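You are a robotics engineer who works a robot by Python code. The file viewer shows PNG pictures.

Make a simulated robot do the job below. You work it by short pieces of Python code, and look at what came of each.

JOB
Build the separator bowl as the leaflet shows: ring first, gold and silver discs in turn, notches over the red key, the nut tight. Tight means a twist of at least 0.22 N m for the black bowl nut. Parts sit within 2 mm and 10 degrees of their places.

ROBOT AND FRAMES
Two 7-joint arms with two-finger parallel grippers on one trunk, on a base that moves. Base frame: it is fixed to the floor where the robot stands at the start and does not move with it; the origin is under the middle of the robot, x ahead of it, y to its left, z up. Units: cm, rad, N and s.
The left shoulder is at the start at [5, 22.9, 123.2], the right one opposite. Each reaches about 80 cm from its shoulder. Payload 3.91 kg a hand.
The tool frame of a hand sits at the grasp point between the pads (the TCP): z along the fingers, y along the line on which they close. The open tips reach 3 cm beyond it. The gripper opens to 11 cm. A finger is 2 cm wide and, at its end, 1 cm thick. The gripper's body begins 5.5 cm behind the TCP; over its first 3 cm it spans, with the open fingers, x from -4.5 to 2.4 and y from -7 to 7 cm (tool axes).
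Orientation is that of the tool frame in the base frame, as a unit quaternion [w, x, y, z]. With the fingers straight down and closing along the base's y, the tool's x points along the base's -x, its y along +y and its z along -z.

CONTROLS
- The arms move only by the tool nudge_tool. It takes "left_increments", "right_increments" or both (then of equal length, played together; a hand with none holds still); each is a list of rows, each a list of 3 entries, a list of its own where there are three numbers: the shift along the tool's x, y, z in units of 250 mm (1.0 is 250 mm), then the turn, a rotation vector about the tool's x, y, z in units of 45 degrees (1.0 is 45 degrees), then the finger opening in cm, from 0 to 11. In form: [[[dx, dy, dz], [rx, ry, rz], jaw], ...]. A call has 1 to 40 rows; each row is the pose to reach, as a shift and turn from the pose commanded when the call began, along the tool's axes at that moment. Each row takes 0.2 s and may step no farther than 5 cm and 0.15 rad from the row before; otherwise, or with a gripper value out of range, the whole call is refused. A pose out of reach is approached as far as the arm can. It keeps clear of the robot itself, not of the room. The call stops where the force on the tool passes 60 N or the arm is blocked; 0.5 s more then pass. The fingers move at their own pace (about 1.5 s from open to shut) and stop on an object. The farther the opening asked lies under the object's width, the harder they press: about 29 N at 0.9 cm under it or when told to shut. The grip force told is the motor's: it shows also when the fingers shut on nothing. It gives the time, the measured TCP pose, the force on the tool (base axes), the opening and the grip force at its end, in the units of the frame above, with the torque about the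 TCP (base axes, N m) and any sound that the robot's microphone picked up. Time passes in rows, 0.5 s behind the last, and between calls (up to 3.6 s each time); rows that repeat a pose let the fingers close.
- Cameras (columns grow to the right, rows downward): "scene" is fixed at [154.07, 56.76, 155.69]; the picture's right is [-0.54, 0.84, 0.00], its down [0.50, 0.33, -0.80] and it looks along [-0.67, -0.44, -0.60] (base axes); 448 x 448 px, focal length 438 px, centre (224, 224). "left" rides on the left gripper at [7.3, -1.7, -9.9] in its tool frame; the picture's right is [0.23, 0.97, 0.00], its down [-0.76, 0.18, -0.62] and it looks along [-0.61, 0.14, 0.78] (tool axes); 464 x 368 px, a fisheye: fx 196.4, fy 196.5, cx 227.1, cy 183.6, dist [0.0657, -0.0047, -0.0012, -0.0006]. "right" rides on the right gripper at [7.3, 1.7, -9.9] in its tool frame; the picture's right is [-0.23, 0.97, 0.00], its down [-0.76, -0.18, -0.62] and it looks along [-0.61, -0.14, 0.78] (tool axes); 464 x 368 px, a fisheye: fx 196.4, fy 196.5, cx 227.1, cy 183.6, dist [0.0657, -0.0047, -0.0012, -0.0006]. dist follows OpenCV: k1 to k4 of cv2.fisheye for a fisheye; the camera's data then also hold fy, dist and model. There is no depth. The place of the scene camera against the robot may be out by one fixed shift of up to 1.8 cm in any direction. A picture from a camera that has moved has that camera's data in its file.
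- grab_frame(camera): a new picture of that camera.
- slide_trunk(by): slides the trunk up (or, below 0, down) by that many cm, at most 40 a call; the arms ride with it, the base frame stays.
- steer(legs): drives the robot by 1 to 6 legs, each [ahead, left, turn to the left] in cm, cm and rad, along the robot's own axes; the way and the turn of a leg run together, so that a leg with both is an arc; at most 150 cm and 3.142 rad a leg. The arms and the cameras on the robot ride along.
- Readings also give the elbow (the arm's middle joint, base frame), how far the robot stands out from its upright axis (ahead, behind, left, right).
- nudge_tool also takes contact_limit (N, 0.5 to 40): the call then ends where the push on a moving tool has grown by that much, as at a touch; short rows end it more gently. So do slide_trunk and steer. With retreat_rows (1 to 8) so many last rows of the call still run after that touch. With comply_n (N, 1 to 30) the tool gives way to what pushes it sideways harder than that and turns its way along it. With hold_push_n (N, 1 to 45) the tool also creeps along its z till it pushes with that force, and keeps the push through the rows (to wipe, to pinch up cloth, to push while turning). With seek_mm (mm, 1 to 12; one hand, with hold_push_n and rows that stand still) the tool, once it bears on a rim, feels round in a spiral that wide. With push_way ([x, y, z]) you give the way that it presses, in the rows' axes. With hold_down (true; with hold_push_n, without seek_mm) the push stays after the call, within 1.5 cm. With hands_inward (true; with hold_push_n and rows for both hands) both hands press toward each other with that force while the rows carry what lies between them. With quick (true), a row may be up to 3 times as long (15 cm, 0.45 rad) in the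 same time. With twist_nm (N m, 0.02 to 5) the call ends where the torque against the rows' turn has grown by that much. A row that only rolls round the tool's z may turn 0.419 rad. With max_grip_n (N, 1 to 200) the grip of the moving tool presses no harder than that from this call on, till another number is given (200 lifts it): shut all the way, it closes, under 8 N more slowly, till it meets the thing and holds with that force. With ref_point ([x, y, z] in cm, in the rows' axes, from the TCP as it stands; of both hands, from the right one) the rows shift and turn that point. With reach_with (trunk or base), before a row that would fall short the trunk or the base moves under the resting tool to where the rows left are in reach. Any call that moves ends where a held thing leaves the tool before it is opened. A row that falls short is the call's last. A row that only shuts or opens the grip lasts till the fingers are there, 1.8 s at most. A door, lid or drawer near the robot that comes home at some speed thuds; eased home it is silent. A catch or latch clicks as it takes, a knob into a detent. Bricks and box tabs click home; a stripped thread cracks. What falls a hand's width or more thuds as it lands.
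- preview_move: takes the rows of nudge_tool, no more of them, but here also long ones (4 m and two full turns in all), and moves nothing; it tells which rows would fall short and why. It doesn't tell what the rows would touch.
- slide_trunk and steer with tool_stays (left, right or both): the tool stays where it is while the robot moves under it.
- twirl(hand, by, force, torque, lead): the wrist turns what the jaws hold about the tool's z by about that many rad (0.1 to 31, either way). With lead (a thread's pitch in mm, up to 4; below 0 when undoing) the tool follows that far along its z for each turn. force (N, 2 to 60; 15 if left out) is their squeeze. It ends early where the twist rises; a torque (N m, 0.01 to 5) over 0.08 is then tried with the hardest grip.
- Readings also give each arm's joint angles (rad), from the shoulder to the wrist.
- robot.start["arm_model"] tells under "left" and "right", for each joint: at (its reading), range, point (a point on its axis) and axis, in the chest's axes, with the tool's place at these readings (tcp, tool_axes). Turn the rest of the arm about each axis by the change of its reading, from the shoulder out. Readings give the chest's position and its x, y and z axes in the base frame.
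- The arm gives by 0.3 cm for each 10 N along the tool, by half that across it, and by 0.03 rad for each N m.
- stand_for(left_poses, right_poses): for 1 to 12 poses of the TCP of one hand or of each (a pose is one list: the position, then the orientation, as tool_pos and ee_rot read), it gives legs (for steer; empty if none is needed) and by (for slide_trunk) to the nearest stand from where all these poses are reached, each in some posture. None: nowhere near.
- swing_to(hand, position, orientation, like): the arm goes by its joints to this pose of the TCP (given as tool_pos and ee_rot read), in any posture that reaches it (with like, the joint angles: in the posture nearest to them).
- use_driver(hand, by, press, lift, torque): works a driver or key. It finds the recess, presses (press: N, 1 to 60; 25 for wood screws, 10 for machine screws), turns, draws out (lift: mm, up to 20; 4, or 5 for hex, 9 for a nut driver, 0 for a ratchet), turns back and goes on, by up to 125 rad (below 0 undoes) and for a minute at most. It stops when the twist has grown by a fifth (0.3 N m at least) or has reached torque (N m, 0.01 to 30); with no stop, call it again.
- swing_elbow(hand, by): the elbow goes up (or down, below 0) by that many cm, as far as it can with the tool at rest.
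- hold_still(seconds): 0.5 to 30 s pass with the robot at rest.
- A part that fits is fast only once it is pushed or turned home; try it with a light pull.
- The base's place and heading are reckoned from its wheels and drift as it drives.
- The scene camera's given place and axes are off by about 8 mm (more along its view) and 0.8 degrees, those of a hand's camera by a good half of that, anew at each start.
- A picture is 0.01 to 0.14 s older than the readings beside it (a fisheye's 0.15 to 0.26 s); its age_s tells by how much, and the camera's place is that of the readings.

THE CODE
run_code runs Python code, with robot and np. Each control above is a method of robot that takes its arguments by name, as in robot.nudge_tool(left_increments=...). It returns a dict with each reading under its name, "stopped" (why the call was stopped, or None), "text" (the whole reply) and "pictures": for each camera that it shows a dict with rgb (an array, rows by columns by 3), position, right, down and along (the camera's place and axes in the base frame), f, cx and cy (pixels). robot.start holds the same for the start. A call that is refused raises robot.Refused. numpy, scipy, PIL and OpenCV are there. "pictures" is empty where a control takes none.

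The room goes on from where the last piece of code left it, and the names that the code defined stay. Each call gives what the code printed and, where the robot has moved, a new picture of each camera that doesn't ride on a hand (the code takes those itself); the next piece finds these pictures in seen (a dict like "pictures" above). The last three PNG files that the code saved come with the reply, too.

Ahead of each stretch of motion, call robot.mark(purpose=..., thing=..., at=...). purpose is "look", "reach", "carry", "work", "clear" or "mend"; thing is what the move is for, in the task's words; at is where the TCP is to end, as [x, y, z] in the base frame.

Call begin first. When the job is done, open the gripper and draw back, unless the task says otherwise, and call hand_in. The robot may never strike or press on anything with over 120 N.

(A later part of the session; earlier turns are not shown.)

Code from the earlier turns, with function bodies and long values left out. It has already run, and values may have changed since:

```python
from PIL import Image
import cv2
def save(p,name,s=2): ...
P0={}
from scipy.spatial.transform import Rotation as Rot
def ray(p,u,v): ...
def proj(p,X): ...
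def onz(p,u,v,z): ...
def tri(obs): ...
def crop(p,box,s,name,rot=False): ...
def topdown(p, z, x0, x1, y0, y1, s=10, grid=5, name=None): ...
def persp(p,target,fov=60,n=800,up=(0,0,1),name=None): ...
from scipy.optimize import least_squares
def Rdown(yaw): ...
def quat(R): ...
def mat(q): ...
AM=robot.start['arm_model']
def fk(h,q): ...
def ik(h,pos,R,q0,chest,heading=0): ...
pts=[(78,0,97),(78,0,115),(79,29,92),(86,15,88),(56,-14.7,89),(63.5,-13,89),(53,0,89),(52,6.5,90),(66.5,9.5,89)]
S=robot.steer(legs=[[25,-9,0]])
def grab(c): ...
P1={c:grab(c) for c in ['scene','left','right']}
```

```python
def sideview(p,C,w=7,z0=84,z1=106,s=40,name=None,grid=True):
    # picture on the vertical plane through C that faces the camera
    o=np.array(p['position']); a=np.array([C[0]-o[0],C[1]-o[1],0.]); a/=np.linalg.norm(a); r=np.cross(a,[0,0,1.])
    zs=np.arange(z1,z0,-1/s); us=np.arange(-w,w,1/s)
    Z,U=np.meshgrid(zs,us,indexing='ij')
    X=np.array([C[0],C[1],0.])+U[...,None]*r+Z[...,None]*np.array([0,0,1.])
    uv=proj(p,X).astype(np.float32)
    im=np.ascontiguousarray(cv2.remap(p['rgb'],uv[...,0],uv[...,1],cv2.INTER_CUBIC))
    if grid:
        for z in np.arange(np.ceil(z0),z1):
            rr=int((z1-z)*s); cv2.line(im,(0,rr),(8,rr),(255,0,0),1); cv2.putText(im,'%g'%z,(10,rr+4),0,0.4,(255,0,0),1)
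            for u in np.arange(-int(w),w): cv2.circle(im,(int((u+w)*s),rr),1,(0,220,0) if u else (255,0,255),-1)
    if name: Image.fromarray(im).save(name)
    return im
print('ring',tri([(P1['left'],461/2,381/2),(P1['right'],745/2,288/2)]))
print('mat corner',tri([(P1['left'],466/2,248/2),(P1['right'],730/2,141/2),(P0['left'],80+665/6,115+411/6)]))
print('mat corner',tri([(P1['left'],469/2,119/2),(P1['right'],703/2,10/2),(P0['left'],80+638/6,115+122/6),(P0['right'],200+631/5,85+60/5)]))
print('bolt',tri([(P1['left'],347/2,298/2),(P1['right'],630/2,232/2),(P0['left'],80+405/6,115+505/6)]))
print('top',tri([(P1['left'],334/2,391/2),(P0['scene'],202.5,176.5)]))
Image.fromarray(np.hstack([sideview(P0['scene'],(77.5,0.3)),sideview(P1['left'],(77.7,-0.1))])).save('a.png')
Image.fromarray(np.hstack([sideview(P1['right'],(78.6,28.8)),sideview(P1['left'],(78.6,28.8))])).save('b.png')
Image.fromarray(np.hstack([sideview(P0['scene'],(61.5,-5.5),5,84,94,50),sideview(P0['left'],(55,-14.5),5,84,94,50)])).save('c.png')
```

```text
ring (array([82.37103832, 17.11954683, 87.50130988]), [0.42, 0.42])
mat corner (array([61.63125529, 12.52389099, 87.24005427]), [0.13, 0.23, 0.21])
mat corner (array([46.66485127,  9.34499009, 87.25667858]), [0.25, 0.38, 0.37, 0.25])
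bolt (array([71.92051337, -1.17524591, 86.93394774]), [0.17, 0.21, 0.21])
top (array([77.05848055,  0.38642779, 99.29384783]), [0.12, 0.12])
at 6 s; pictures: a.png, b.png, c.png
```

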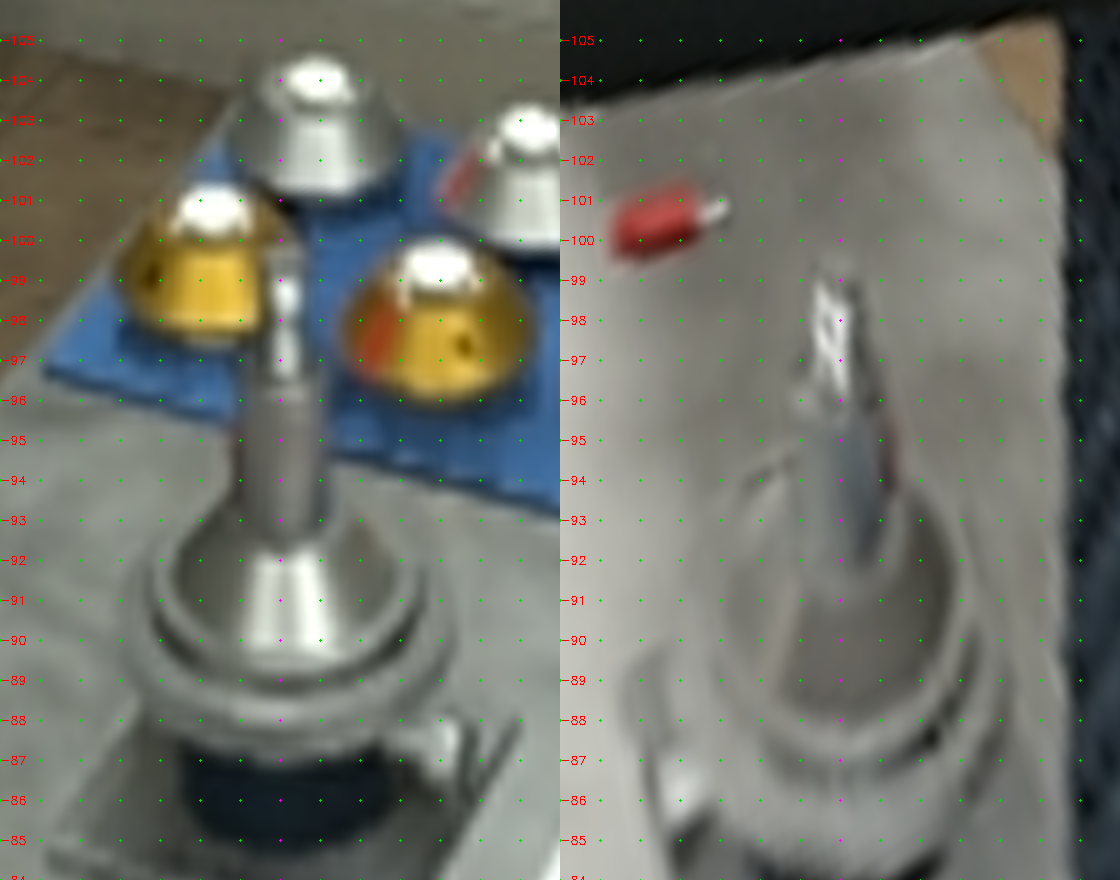

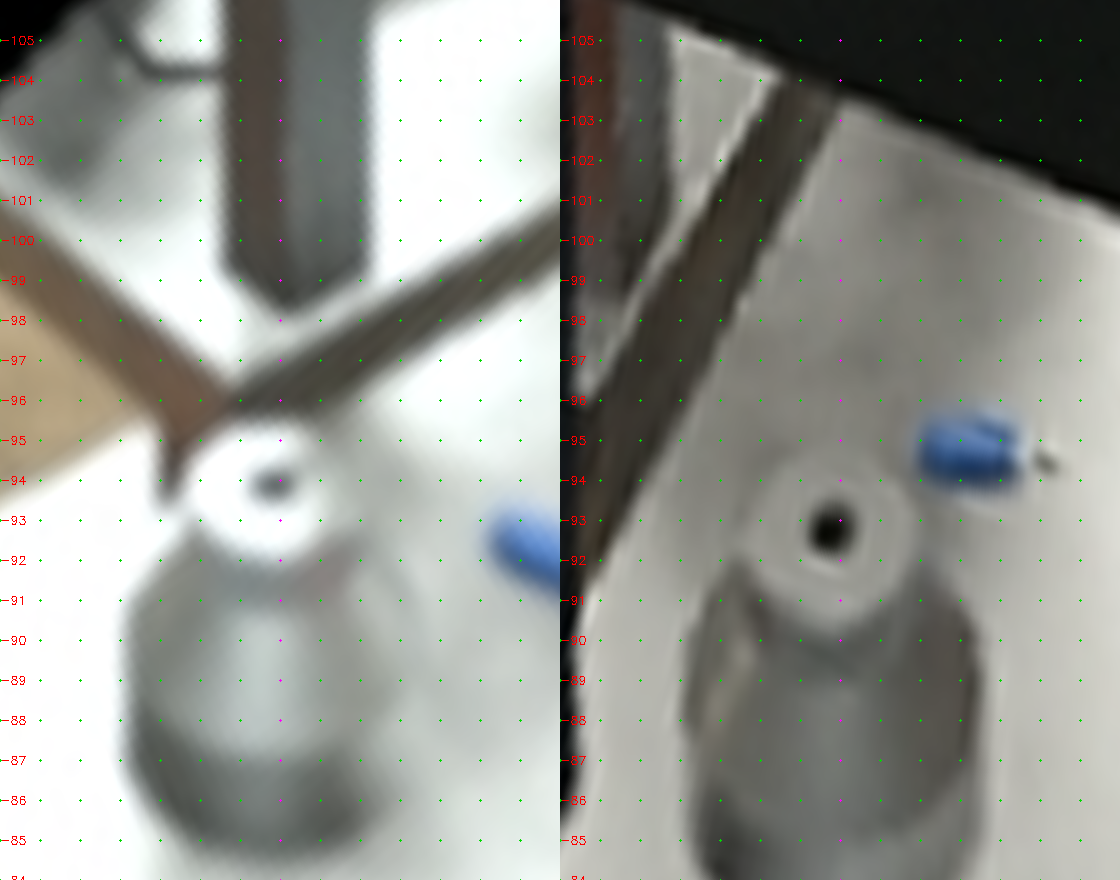

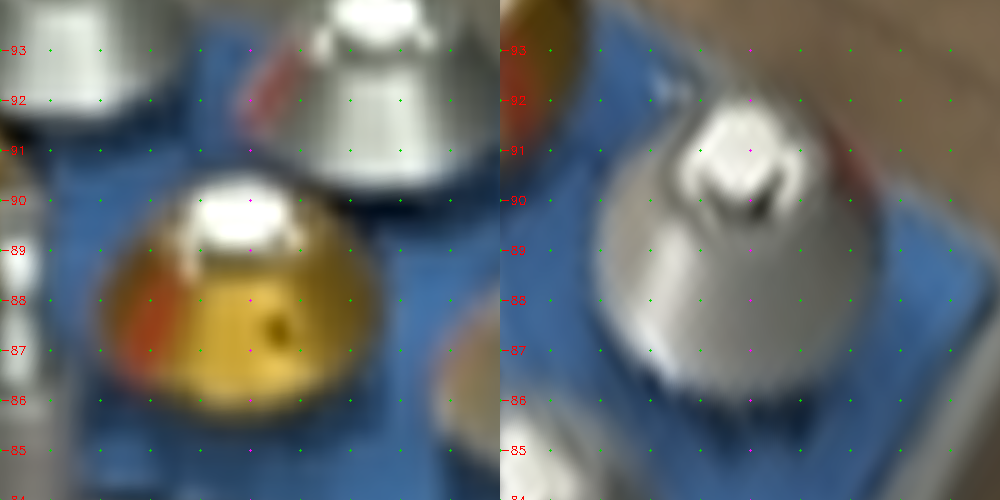

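```python
from scipy.spatial.transform import Slerp
from scipy.ndimage import gaussian_filter1d
def pose(h,s=None):
    s=s or S
    return np.array(s[h+'_tool_pos'],float), mat(s[h+'_ee_rot'])
CMD={h:pose(h) for h in ['left','right']}
JAW={'left':11.0,'right':11.0}
def to_rows(h,traj):
    p0,R0=CMD[h]
    return [[(R0.T@(np.array(p)-p0)/25).tolist(),(Rot.from_matrix(R0.T@R).as_rotvec()/(np.pi/4)).tolist(),float(j)] for p,R,j in traj]
def ease(n,a=0.25):
    t=np.linspace(0,1,2001); v=np.minimum(1,np.minimum(t,1-t)/a); v=np.sin(v*np.pi/2); s=np.cumsum(v); s/=s[-1]
    return np.interp(np.arange(1,n+1)/n,t,s)
def line(h,p1,R1,j1=None,v=3.5,w=0.13):
    p0,R0=CMD[h]; j0=JAW[h]; j1=j0 if j1 is None else j1; p1=np.array(p1,float)
    rv=Rot.from_matrix(R1@R0.T).as_rotvec()
    n=max(2,int(np.ceil(1.25*max(np.linalg.norm(p1-p0)/v,np.linalg.norm(rv)/w))))
    return [(p0+(p1-p0)*s,Rot.from_rotvec(rv*s).as_matrix()@R0,j0+(j1-j0)*s) for s in ease(n)]
LOG=[]
def brief(h='left'):
    p,R=pose(h)
    print('t',S['t'],'pos',p,'cmd',CMD[h][0].round(2),'yaw %.1f'%np.degrees(np.arctan2(-R[1,0],-R[0,0])),'z',R[:,2].round(3),'F',S[h+'_ft_force'],'T',S[h+'_torque'],'w',S[h+'_width'],'grip',S[h+'_finger_force'],'q',S[h+'_joint angles'],'chest',S['chest position'],'stopped',S['stopped'])
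    ex=S['text'].split('chest axes')[1].split('\n')[1:]
    if ex: print('   ',' | '.join(ex))
def run(h,traj,**kw):
    global S
    S=robot.nudge_tool(**{h+'_increments':to_rows(h,traj)},**kw)
    JAW[h]=traj[-1][2]
    if S['stopped'] or kw.get('hold_push_n') or kw.get('comply_n') or np.linalg.norm(pose(h)[0]-traj[-1][0])>0.5: CMD[h]=pose(h)
    else: CMD[h]=(np.array(traj[-1][0]),traj[-1][1])
    LOG.append((h,CMD[h],{k:v for k,v in S.items() if k!='pictures'}))
    brief(h); return S
def Rtilt(yaw,pitch):
    return Rot.from_euler('z',yaw).as_matrix()@Rot.from_euler('y',-pitch).as_matrix()@np.diag([-1.,1,-1])
tr=line('right',(66,-42,120),Rtilt(np.radians(20),np.radians(66)))
print(robot.preview_move(right_increments=to_rows('right',tr))['text'])
```

```text
every row is in reach
at 6 s; pictures: scene
```

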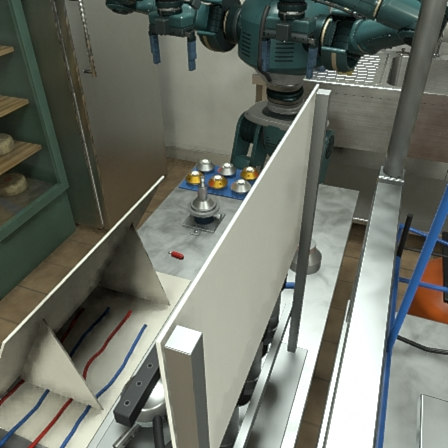

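```python
robot.mark(purpose="look",thing="leaflet",at=[66,-42,120])
run('right',tr)
P2={c:grab(c) for c in ['scene','left','right']}
Image.fromarray(P2['right']['rgb']).rotate(180).resize((1392,1104),Image.LANCZOS).save('a.png')
```

```text
t 8.7 pos [ 65.93 -42.2  119.94] cmd [ 66. -42. 120.] yaw 20.5 z [ 0.86   0.309 -0.407] F [0.3, -0.2, -1.0] T [0.01, -0.02, -0.03] w 10.97 grip 0.0 q [1.696, 1.726, -1.513, 2.248, -1.772, 0.6, -2.822] chest [20.93, -7.51, 123.22] stopped None
    stops so far: 1
at 9 s; pictures: scene, a.png
```

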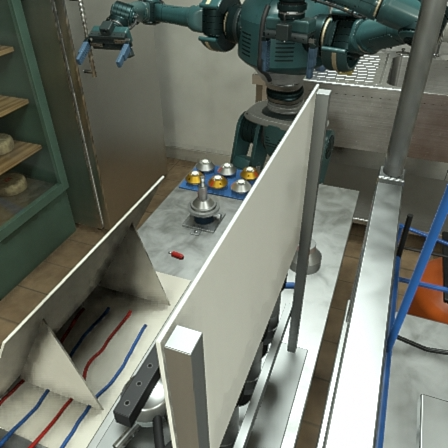

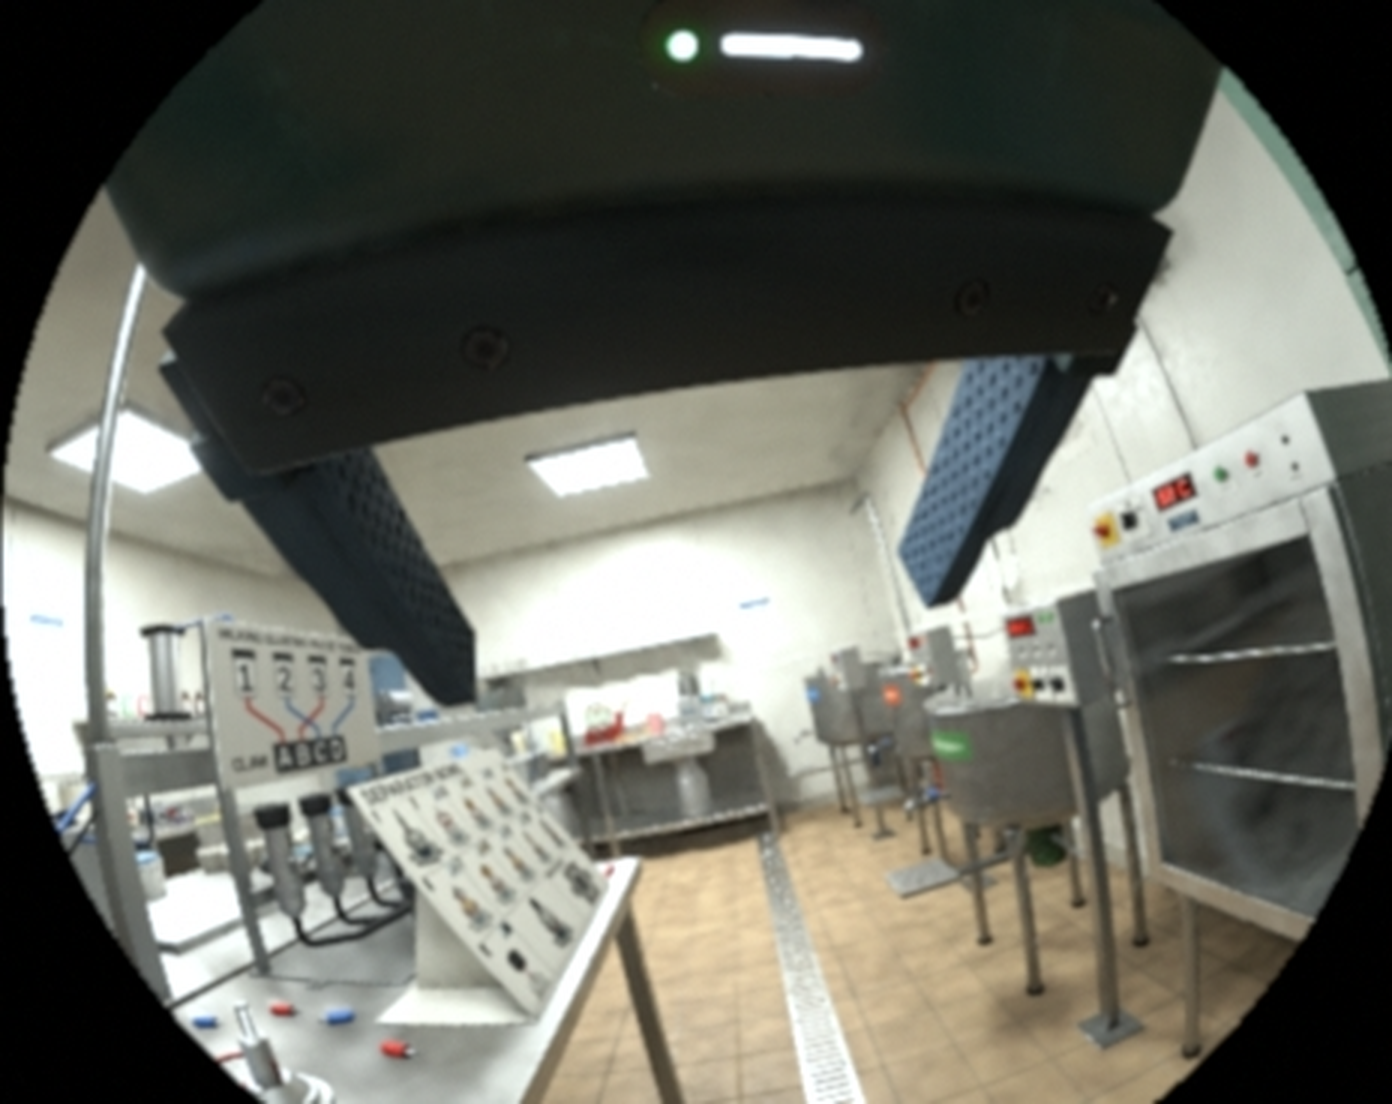

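```python
def avg(c,n=6):
    ps=[grab(c) for _ in range(n)]
    p=dict(ps[-1]); st=np.stack([q['rgb'].astype(np.float32) for q in ps]); p['sd']=st.std(0).mean(); p['rgb']=st.mean(0).round().astype(np.uint8); return p
pr=avg('right',8); print(pr['sd'])
f=lambda x,y:(464-x/3-0.5,368-y/3-0.5)
TL,e=tri([(pr,*f(348,790)),(P2['scene'],163,177)]); print(TL,e)
TR,e=tri([(pr,*f(505,748)),(P2['scene'],2,345)]); print(TR,e)
BL=onz(pr,*f(535,1018),87.3); print(BL, onz(pr,*f(612,882),87.3))
def rect(p,TL,TR,BL,W=1100,H=850,m=0.08):
    V,U=np.mgrid[-m:1+m:H*1j,-m:1+m:W*1j]
    X=TL+U[...,None]*(TR-TL)+V[...,None]*(BL-TL)
    uv=proj(p,X).astype(np.float32); return cv2.remap(p['rgb'],uv[...,0],uv[...,1],cv2.INTER_CUBIC)
Image.fromarray(rect(pr,TL,TR,BL)).save('a.png')
sh=dict(pr); g=pr['rgb'].astype(np.float32); sh['rgb']=np.clip(g+2.0*(g-cv2.GaussianBlur(g,(0,0),1.0)),0,255).astype(np.uint8)
crop(sh,(255,22,355,125),9,'b.png',True)
```

```text
3.0980058
[100.59909221   8.7635741  113.72681507] [0.32, 0.32]
[141.56872293  16.63639744 114.50173993] [1.17, 1.17]
[104.35121652  -6.37788286  87.3       ] [152.74310572   5.94551791  87.3       ]
at 9 s; pictures: a.png, b.png
```

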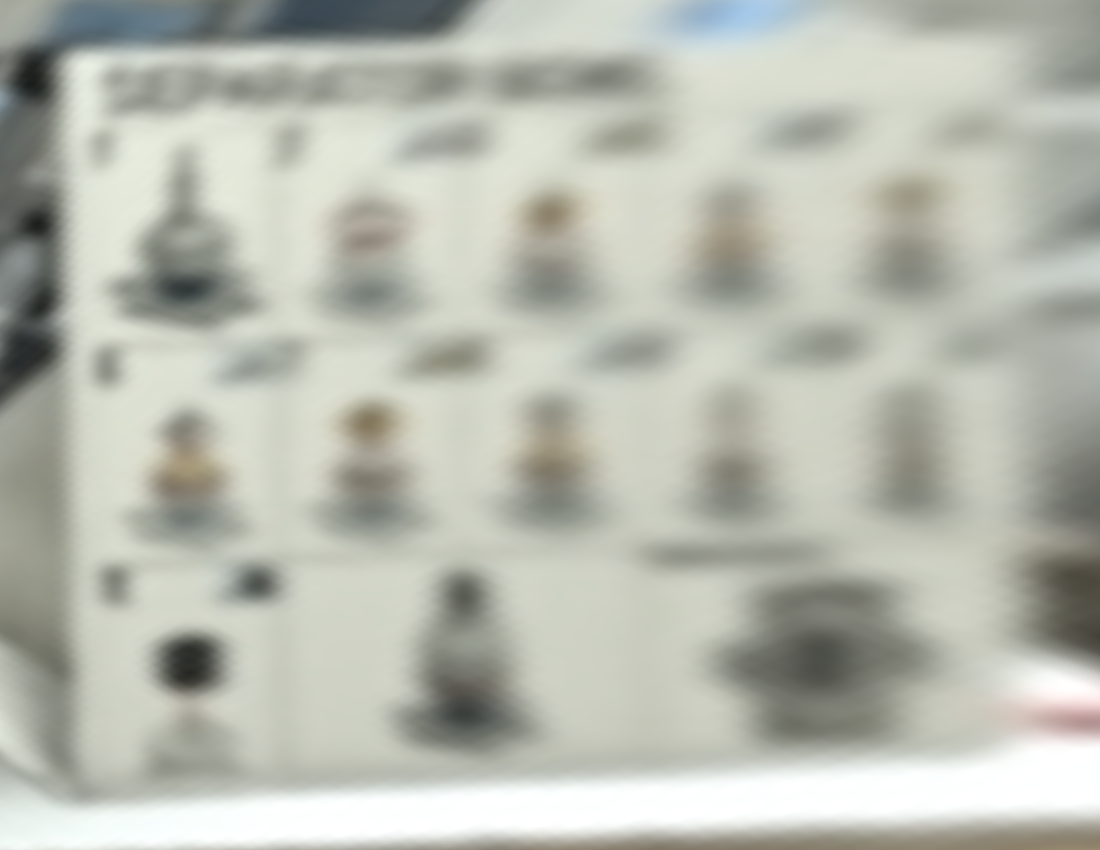

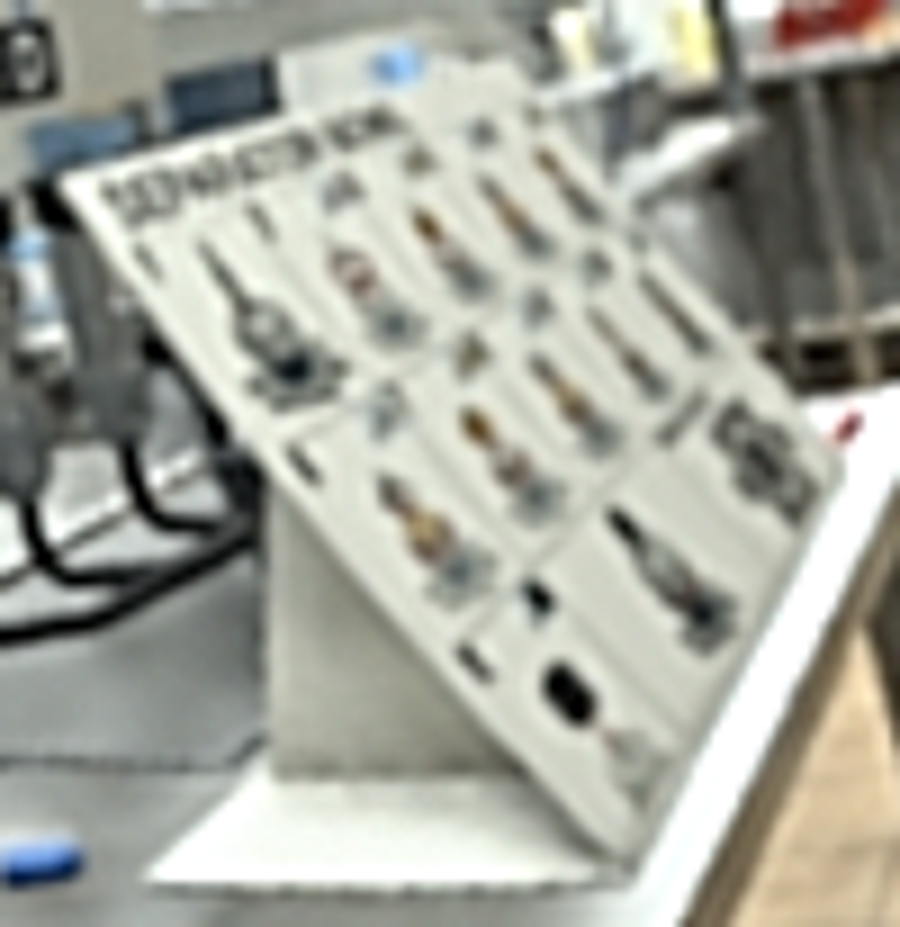

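```python
D=np.radians
print(onz(P1['left'],461/2-.25,381/2-.25,87.3))
CMD['left']=pose('left'); print(CMD['left'][0])
tr=line('left',(82.1,16.9,95.5),Rdown(D(90)),9.6)
pv=robot.preview_move(left_increments=to_rows('left',tr+[((82.1,16.9,89.9),Rdown(D(90)),9.6)]))['text']; print(pv)
if 'every row' in pv:
    robot.mark(purpose="reach",thing="ring",at=[82.1,16.9,90.1])
    run('left',tr)
    L={}
    def snap(name,n=6,s=2,fn='a.png'):
        p=avg('left',n); p['S']={k:v for k,v in S.items() if k!='pictures'}; p['cmd']=CMD['left']; L[name]=p
        if fn: save(p,fn,s)
        return p
    p=snap('ring_hover',s=3)
    topdown(p,87.3,72,92,8,36,35,1,'b.png')
```

```text
[81.92738591 16.92629945 87.3       ]
[ 52.21   9.05 122.59]
every row is in reach
t 12.4 pos [82.18 16.76 95.48] cmd [82.1 16.9 95.5] yaw 90.1 z [-0.     0.003 -1.   ] F [0.1, -0.4, 0.1] T [-0.01, 0.0, -0.02] w 9.67 grip 0.0 q [1.482, 0.449, -1.723, 0.88, -1.515, 1.374, -1.138] chest [20.84, -7.4, 123.11] stopped None
    stops so far: 1
at 12 s; pictures: scene, a.png, b.png
```

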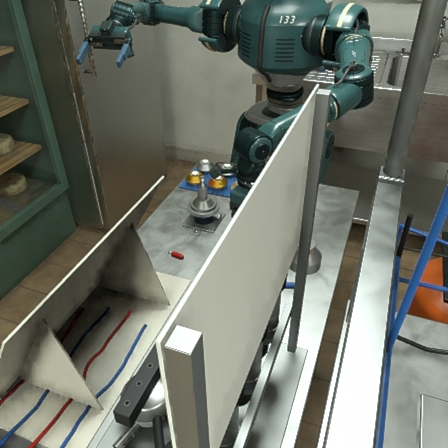

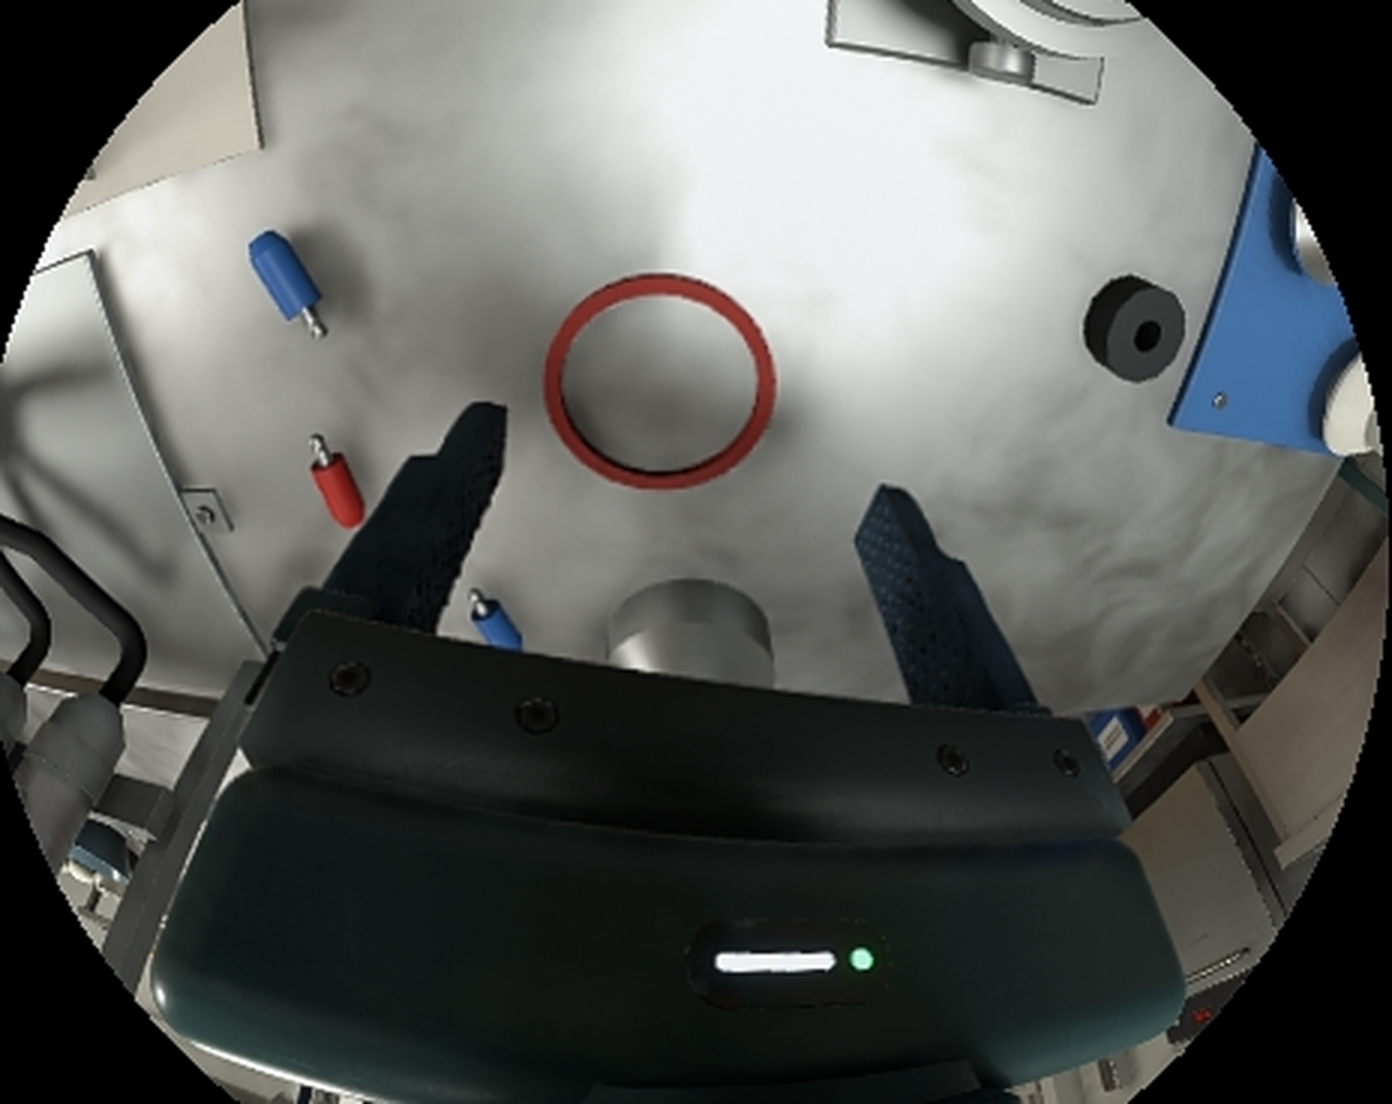

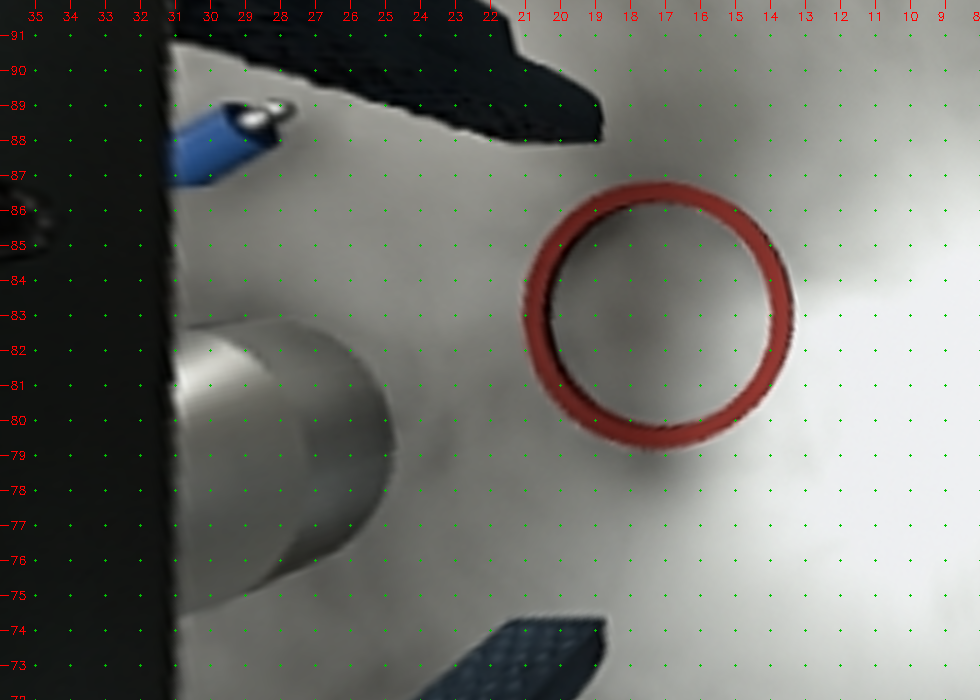

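```python
def tiles(items,name,h=12,s=12,cols=4,gamma=1.0):
    ims=[]
    for it in items:
        p,u,v=it[:3]; g=it[3] if len(it)>3 else gamma
        V,U=np.mgrid[0:2*h*s,0:2*h*s]
        im=cv2.remap(p['rgb'],(u+(U-h*s)/s).astype(np.float32),(v+(V-h*s)/s).astype(np.float32),cv2.INTER_CUBIC)
        im=np.ascontiguousarray((255*(im/255.)**g).astype(np.uint8))
        c=h*s
        for a,b in [((c-12,c),(c-4,c)),((c+4,c),(c+12,c)),((c,c-12),(c,c-4)),((c,c+4),(c,c+12))]: cv2.line(im,a,b,(255,0,255),1)
        cv2.putText(im,'%.1f,%.1f'%(u,v),(3,12),0,0.45,(0,255,0),1); ims.append(im)
    while len(ims)%cols: ims.append(np.zeros_like(ims[0]))
    Image.fromarray(np.vstack([np.hstack(ims[i:i+cols]) for i in range(0,len(ims),cols)])).save(name)
p=L['ring_hover']; t3=lambda x,y:((x+.5)/3-.5,(y+.5)/3-.5); t2=lambda x,y:((x+.5)/2-.5,(y+.5)/2-.5)
tiles([(p,*t3(507,406)),(p,*t3(505,467)),(p,*t3(882,484)),(p,*t3(854,539)),
       (P1['left'],*t2(320,268)),(P1['left'],*t2(318,311)),(P1['left'],*t2(602,328)),(P1['left'],*t2(584,364)),
       (p,*t3(349,678),.4),(p,*t3(537,715),.4),(p,*t3(952,759),.4),(p,*t3(1067,762),.4)],'a.png',gamma=0.7)
W=[((1168,425),(466,248)),((1220,400),(451,231)),((1147,336),(433,283)),((1096,103),(381,305)),((262,148),(406,437)),((318,440),(468,441))]
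tiles([(p,*t3(*a)) for a,b in W]+[(P1['left'],*t2(*b)) for a,b in W],'b.png',h=10,s=11,cols=6)
print(P1['left']['position'],p['position'],p['right'],p['down'],p['along'])
pp,RR=pose('left'); print(RR.T@(p['position']-pp),RR.T@p['right'],RR.T@p['down'],RR.T@p['along'])
```

```text
[ 44.79   7.27 132.2 ] [ 83.99   9.52 105.28] [-0.973  -0.2307 -0.0027] [-0.1816  0.7584  0.626 ] [-0.1424  0.6096 -0.7798]
[ 7.21481903 -1.79978458 -9.82043084] [0.22933122 0.97332511 0.00204978] [-0.7604225   0.18052663 -0.62385325] [-0.60759385  0.14153979  0.78152042]
at 12 s; pictures: a.png, b.png
```

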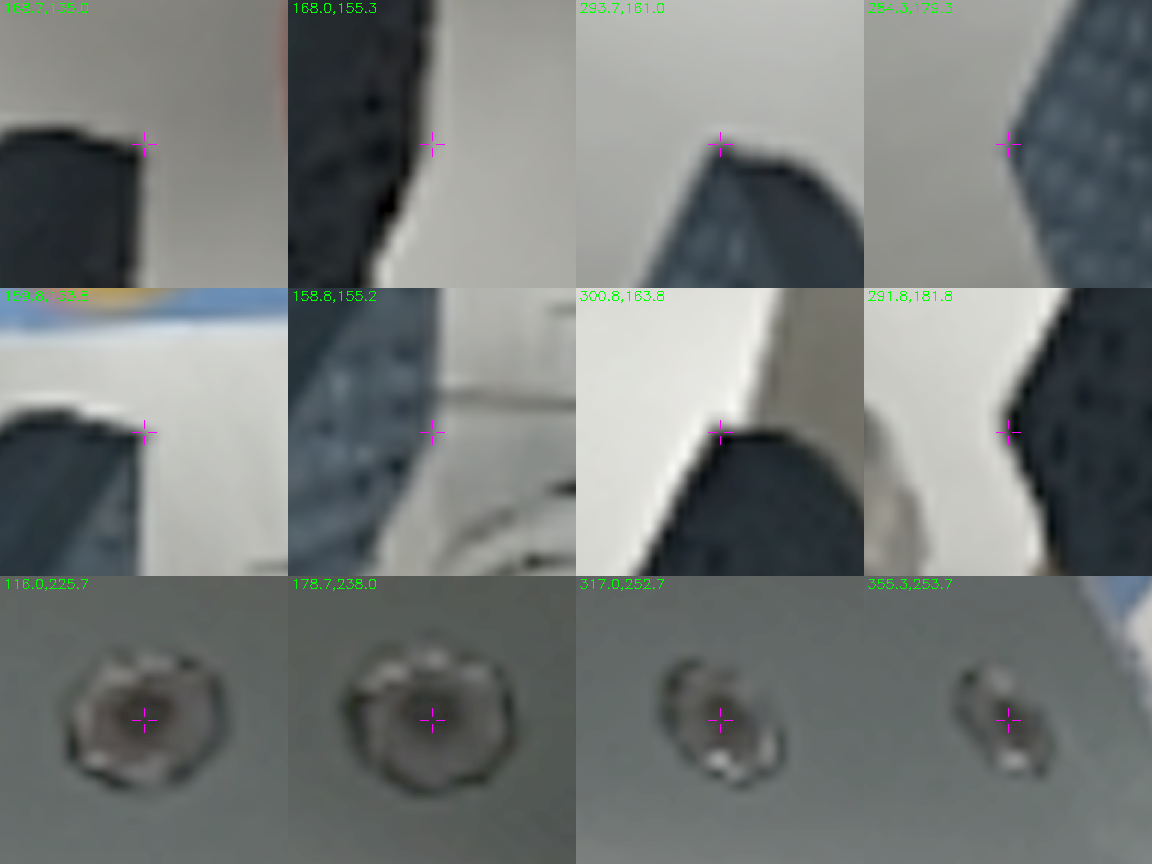

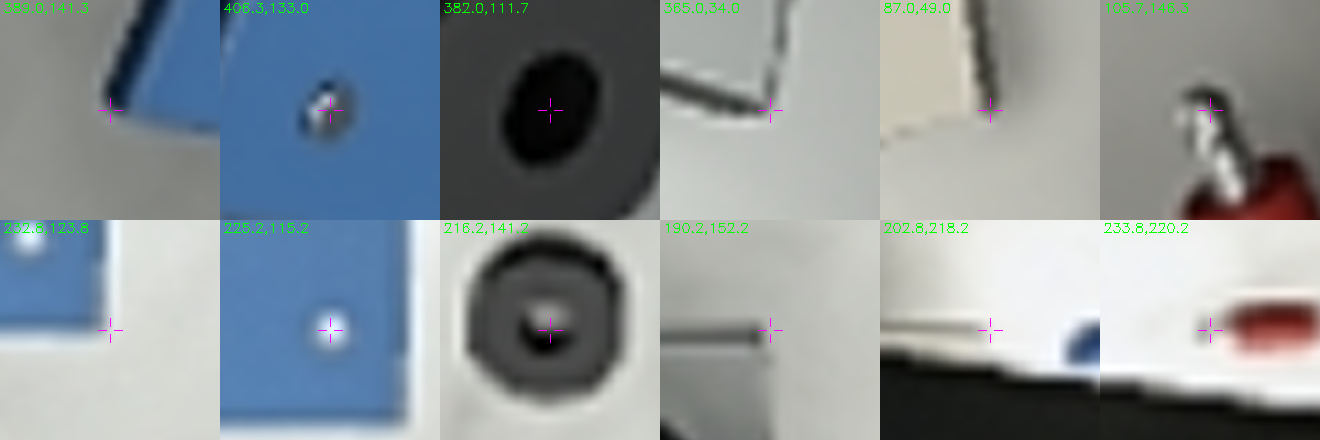

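```python
Cn=np.array([7.3,-1.7,-9.9])
def camR(p):
    M=np.array([p['right'],p['down'],p['along']]).T; U,_,Vt=np.linalg.svd(M); return U@Vt
Rn=Rot.from_matrix(np.stack([mat(robot.start['left_ee_rot']).T@camR(P0['left']),mat([0,-0.001,1,-0.001]).T@camR(P1['left']),pose('left')[1].T@camR(L['ring_hover'])])).mean().as_matrix()
print(Rn.T.round(4))
P1['left']['S']={'left_tool_pos':[52.21,9.06,122.59],'left_ee_rot':[0,-0.001,1,-0.001],'left_width':11.02}; L['P1']=P1['left']
print(P2['left']['position'])
def toolpose(p):
    a,Ra=pose('left',p['S']); Rb=camR(p)@Rn.T; R=Rot.from_matrix(np.stack([Ra,Rb])).mean().as_matrix()
    b=np.array(p['position'])-R@Cn
    return (a+b)/2,R
def mkcam(p,cal,tp=None):
    t,R=tp if tp is not None else toolpose(p)
    Rc=R@Rot.from_rotvec(cal[3:6]).as_matrix()@Rn
    q=dict(p); q.update(position=t+R@(Cn+cal[:3]),right=Rc[:,0],down=Rc[:,1],along=Rc[:,2]); return q
FING=[(9.67,1,-1,168.5,135.0),(9.67,-1,-1,167.2,156.0),(9.67,1,1,293.5,160.5),(9.67,-1,1,284.2,179.2),
      (11.02,1,-1,159.8,133.6),(11.02,-1,-1,159.0,155.0),(11.02,1,1,300.8,163.2),(11.02,-1,1,291.3,181.0)]
SCR=[(116.2,225.9),(178.7,238.1),(317.3,253.0),(355.1,253.7)]
OBS={'matc':{'ring_hover':(390.0,141.6),'P1':(232.2,123.8)},'mats':{'ring_hover':(406.1,133.0),'P1':(225.2,115.2)},
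     'nut':{'ring_hover':(382.0,111.6),'P1':(216.0,141.0)},'plc':{'ring_hover':(364.8,34.0),'P1':(189.8,152.8)},
     'leafc':{'ring_hover':(87.3,49.3),'P1':(202.8,218.2)},'ring':{'ring_hover':(219.7,127.0),'P1':(230.25,190.3)}}
def sample(p,uv,ch=None):
    im=p['rgb'].astype(np.float32); im=im@np.array(ch if ch is not None else [1/3]*3,np.float32)
    from scipy.ndimage import map_coordinates
    return map_coordinates(im,[uv[...,1],uv[...,0]],order=3,mode='nearest')
def circ(c,r,a):
    a=np.asarray(a); return np.array(c)+np.stack([r*np.cos(a),r*np.sin(a),0*a*r],-1)
def edges(p,c,r,angs,dr=0.3,ch=None,sign=0,thr=0):
    rs=np.linspace(r-dr,r+dr,61); A,Rr=np.meshgrid(D(np.array(angs,float)),rs,indexing='ij')
    uv=proj(p,circ(c,Rr,A)); g=np.gradient(gaussian_filter1d(sample(p,uv,ch),2,axis=1),axis=1)
    g=np.abs(g) if sign==0 else g*sign
    k=g.argmax(1); i=np.arange(len(k)); ok=(k>1)&(k<59)&(g[i,k]>thr)
    return uv[i,k][ok]
def onzs(p,uv,z): return np.array([onz(p,u,v,z) for u,v in uv])
def fitc(p,uv,z,r=None):
    X=onzs(p,uv,z)[:,:2]; m=X.mean(0)
    A=np.c_[2*X,np.ones(len(X))]; s=np.linalg.lstsq(A,(X**2).sum(1),rcond=None)[0]; x0=np.r_[s[:2],np.sqrt(s[2]+s[0]**2+s[1]**2)]
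    s=least_squares(lambda x:np.linalg.norm(X-x[:2],axis=1)-(x[2] if r is None else r),x0,loss='soft_l1',f_scale=0.02)
    if r is not None: s.x[2]=r
    return s.x,float(np.median(np.abs(s.fun)))
RED=[1,-.5,-.5]
for n,c in [('ring_hover',(83,17.15,87.3)),('P1',(81.93,16.93,87.3))]:
    uv=edges(L[n],c,3.9,range(0,360,5),0.4,[0,1,0],1); x,e=fitc(L[n],uv,87.3); print(n,x,e); OBS['ring'][n]=tuple(proj(L[n],[x[0],x[1],87.3]))
def BA(verbose=True):
    names=list(OBS); views=sorted({v for o in OBS.values() for v in o})
    X0=[tri([(L[v],*uv) for v,uv in OBS[n].items()])[0] for n in names]
    tps={v:toolpose(L[v]) for v in views}
    def un(x):
        cal=x[:6]; g=x[6:13]; X=x[13:13+3*len(names)].reshape(-1,3); dv=x[13+3*len(names):].reshape(-1,6); return cal,g,X,dv
    def f(x):
        cal,g,X,dv=un(x); r=[cal[:3]/0.3,cal[3:]/0.006]
        c0=mkcam(L['P1'],cal,(np.zeros(3),np.eye(3)))
        for w,sx,sy,u,v in FING: r.append((proj(c0,[sx*(1+g[0]),sy*(w/2+g[1]),3+g[2]])-[u,v])/0.4)
        r.append(g[:3]/[0.1,0.05,0.15])
        for (u,v),y in zip(SCR,[-g[5],-g[6],g[6],g[5]]): r.append((proj(c0,[g[3],y,g[4]])-[u,v])/0.4)
        r.append([(g[3]-2.4)/0.3])
        cams={v:mkcam(L[v],cal,(tps[v][0]+d[:3],Rot.from_rotvec(d[3:]).as_matrix()@tps[v][1])) for v,d in zip(views,dv)}
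        for n,Xi in zip(names,X):
            for v,uv in OBS[n].items(): r.append((proj(cams[v],Xi)-uv)/0.4)
        r.append((dv/[.06,.06,.06,.002,.002,.002]).ravel())
        return np.concatenate(r)
    x0=np.r_[np.zeros(9),2.4,-6,5,3,np.ravel(X0),np.zeros(6*len(views))]
    s=least_squares(f,x0,loss='soft_l1',f_scale=1.5,x_scale='jac'); cal,g,X,dv=un(s.x)
    sd=np.sqrt(np.diag(np.linalg.inv(s.jac.T@s.jac)))
    if verbose:
        print('cal',cal.round(4),'sd',sd[:6].round(4),'g',g.round(3),'rms',np.sqrt(np.mean(s.fun**2)).round(2),'max',np.abs(s.fun).max().round(1))
        for n,Xi in zip(names,X): print(n,Xi.round(2))
        for v,d in zip(views,dv): print(v,d.round(3))
    return cal,dict(zip(names,X)),{v:(tps[v][0]+d[:3],Rot.from_rotvec(d[3:]).as_matrix()@tps[v][1]) for v,d in zip(views,dv)}
CAL,PTS,TPS=BA()
```

```text
[[ 2.277e-01  9.737e-01  2.000e-04]
 [-7.608e-01  1.780e-01 -6.241e-01]
 [-6.077e-01  1.419e-01  7.814e-01]]
[ 44.79   7.26 132.21]
ring_hover [83.01642232 17.20525208  3.83840457] 0.020106628879262622
P1 [82.14008176 16.85086002  3.97897319] 0.040636285366210556
cal [ 0.2049 -0.5074  0.1138 -0.0082 -0.0031 -0.0049] sd [0.0935 0.0454 0.1657 0.0022 0.0045 0.0022] g [-0.072  0.013 -0.028  2.326 -6.286  4.51   2.48 ] rms 0.5 max 1.7
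matc [61.95 12.55 86.27]
mats [60.13 10.46 86.38]
nut [66.99  9.67 87.35]
plc [72.44  3.45 86.46]
leafc [97.56 11.01 86.61]
ring [83.21 17.38 86.32]
P1 [ 0.005  0.023  0.009  0.001 -0.     0.   ]
ring_hover [-0.005 -0.023 -0.009 -0.     0.     0.001]
at 12 s; pictures: none, as the robot has not moved
```

```python
R90=Rdown(D(90))
tr=line('left',(83.15,17.45,89.9),R90,9.3,v=1.2)+[(np.array([83.15,17.45,z]),R90,9.3) for z in np.arange(89.75,88.3,-0.12)]
pv=robot.preview_move(left_increments=to_rows('left',tr))['text']; print(pv)
if 'every row' in pv:
    robot.mark(purpose="reach",thing="ring",at=[83.15,17.45,89.1])
    run('left',tr,contact_limit=3)
    p=snap('ring_touch',s=3)
    c=mkcam(p,CAL); print(toolpose(p)[0])
    topdown(c,86.3,74,92,8,36,35,1,'b.png')
```

```text
every row is in reach
t 17.2 pos [83.29 17.38 88.85] cmd [83.29 17.38 88.85] yaw 90.0 z [ 0.003  0.003 -1.   ] F [-0.3, -0.2, 1.0] T [-0.01, 0.06, -0.04] w 9.36 grip 0.1 q [1.358, 0.335, -1.719, 0.628, -1.517, 1.281, -1.269] chest [20.83, -7.4, 123.11] stopped stopped in row 16 (left hand): the force on the tool changed by as much as was asked; the commanded pose now lies on the row's line, as far along as the tool got
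    stops so far: 1 | stopped in row 16 (left hand): the force on the tool changed by as much as was asked; the commanded pose now lies on the row's line, as far along as the tool got
[83.29333518 17.37350302 88.85770928]
at 17 s; pictures: scene, a.png, b.png
```

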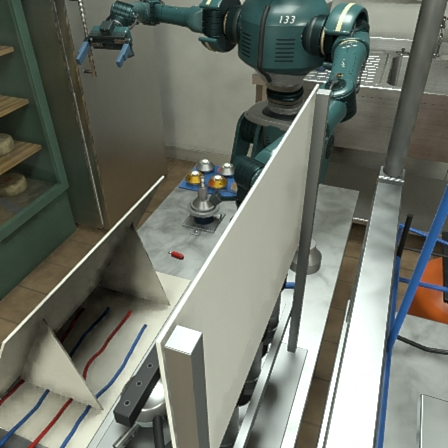

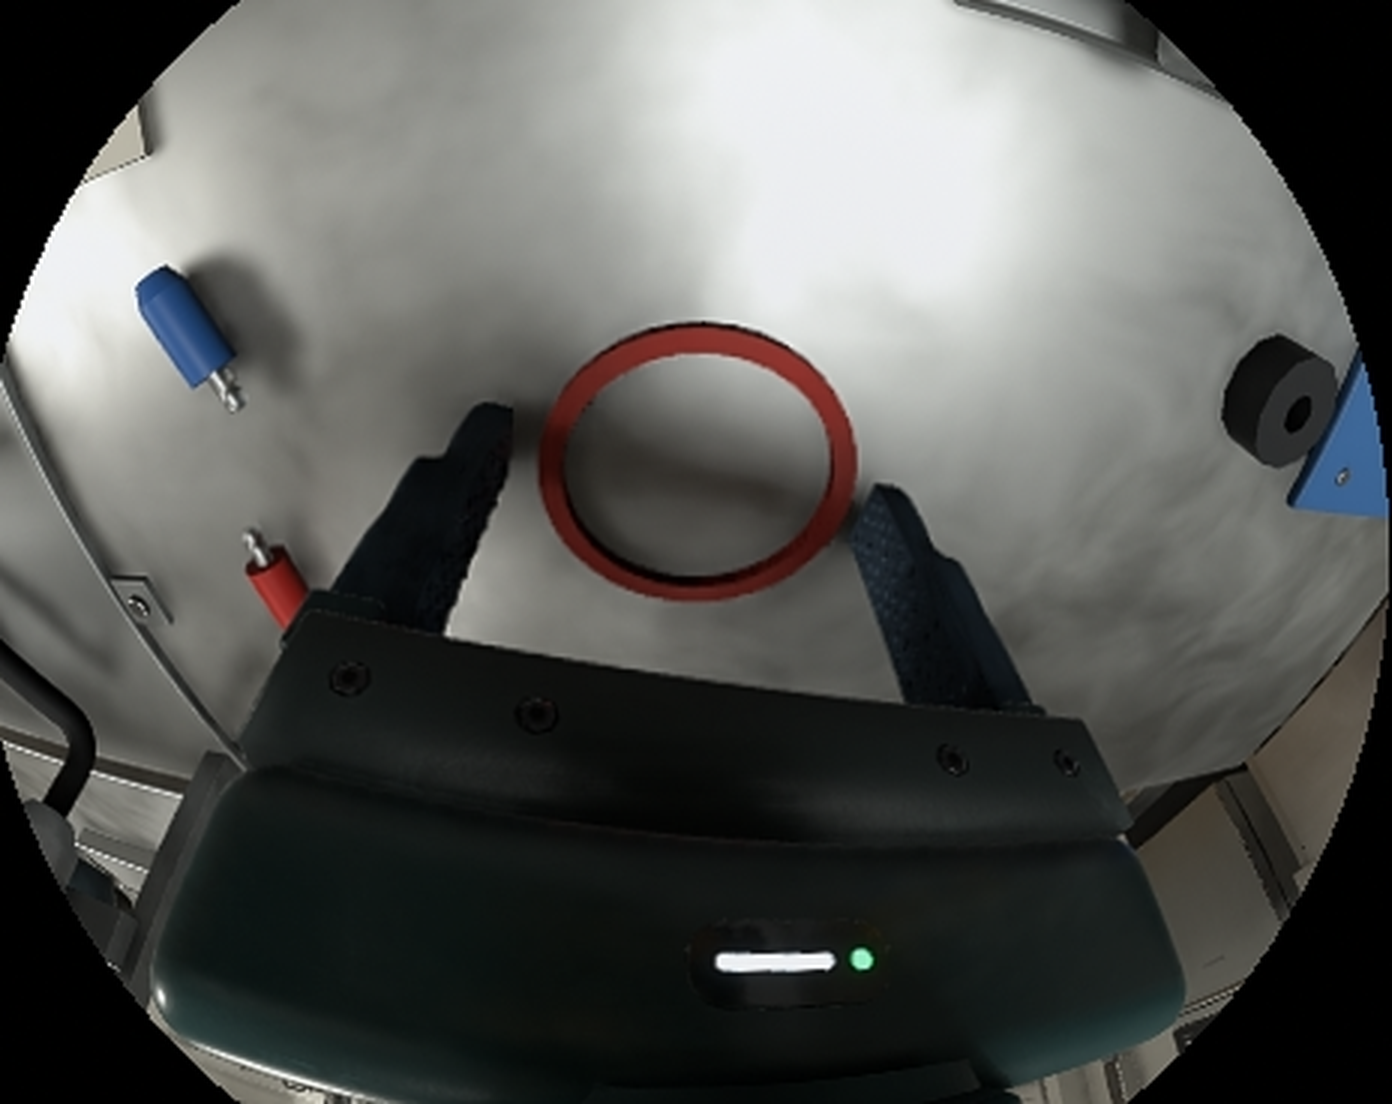

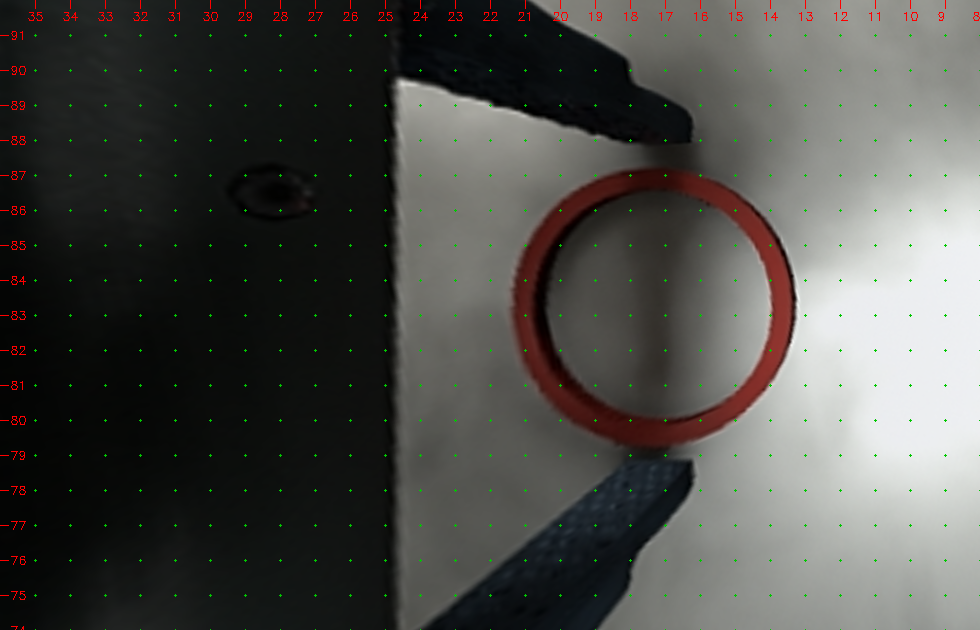

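```python
TZ=85.87
CMD['left']=(np.array([83.2,17.42,88.85]),R90)
g=np.array([83.2,17.42,88.93])
robot.mark(purpose="reach",thing="ring",at=g.tolist())
run('left',[(g,R90,9.3),(g,R90,6.8),(g,R90,6.8),(g,R90,6.8)],max_grip_n=8)
p=snap('ring_grip',s=2)
c1=mkcam(L['P1'],CAL); c2=mkcam(L['ring_hover'],CAL)
print(onz(c2,*t3(828,46),86.3),onz(c2,*t3(1096,103),86.3),onz(c1,*t2(347,298),86.3))
Image.fromarray(np.hstack([sideview(c1,(78,0)),topdown(c2,90,68,90,-6,8,40,1)])).save('b.png')
```

```text
t 19.1 pos [83.1  17.35 89.06] cmd [83.2  17.42 88.93] yaw 90.0 z [ 0.003  0.003 -1.   ] F [-0.3, 0.0, -0.5] T [-0.01, 0.01, 0.02] w 7.99 grip 8.8 q [1.36, 0.337, -1.719, 0.632, -1.517, 1.281, -1.267] chest [20.84, -7.4, 123.11] stopped None
    stops so far: 1
[81.05546526  5.44543107 86.3       ] [72.31009443  3.40560724 86.3       ] [72.19603297 -1.19693673 86.3       ]
at 19 s; pictures: scene, a.png, b.png
```

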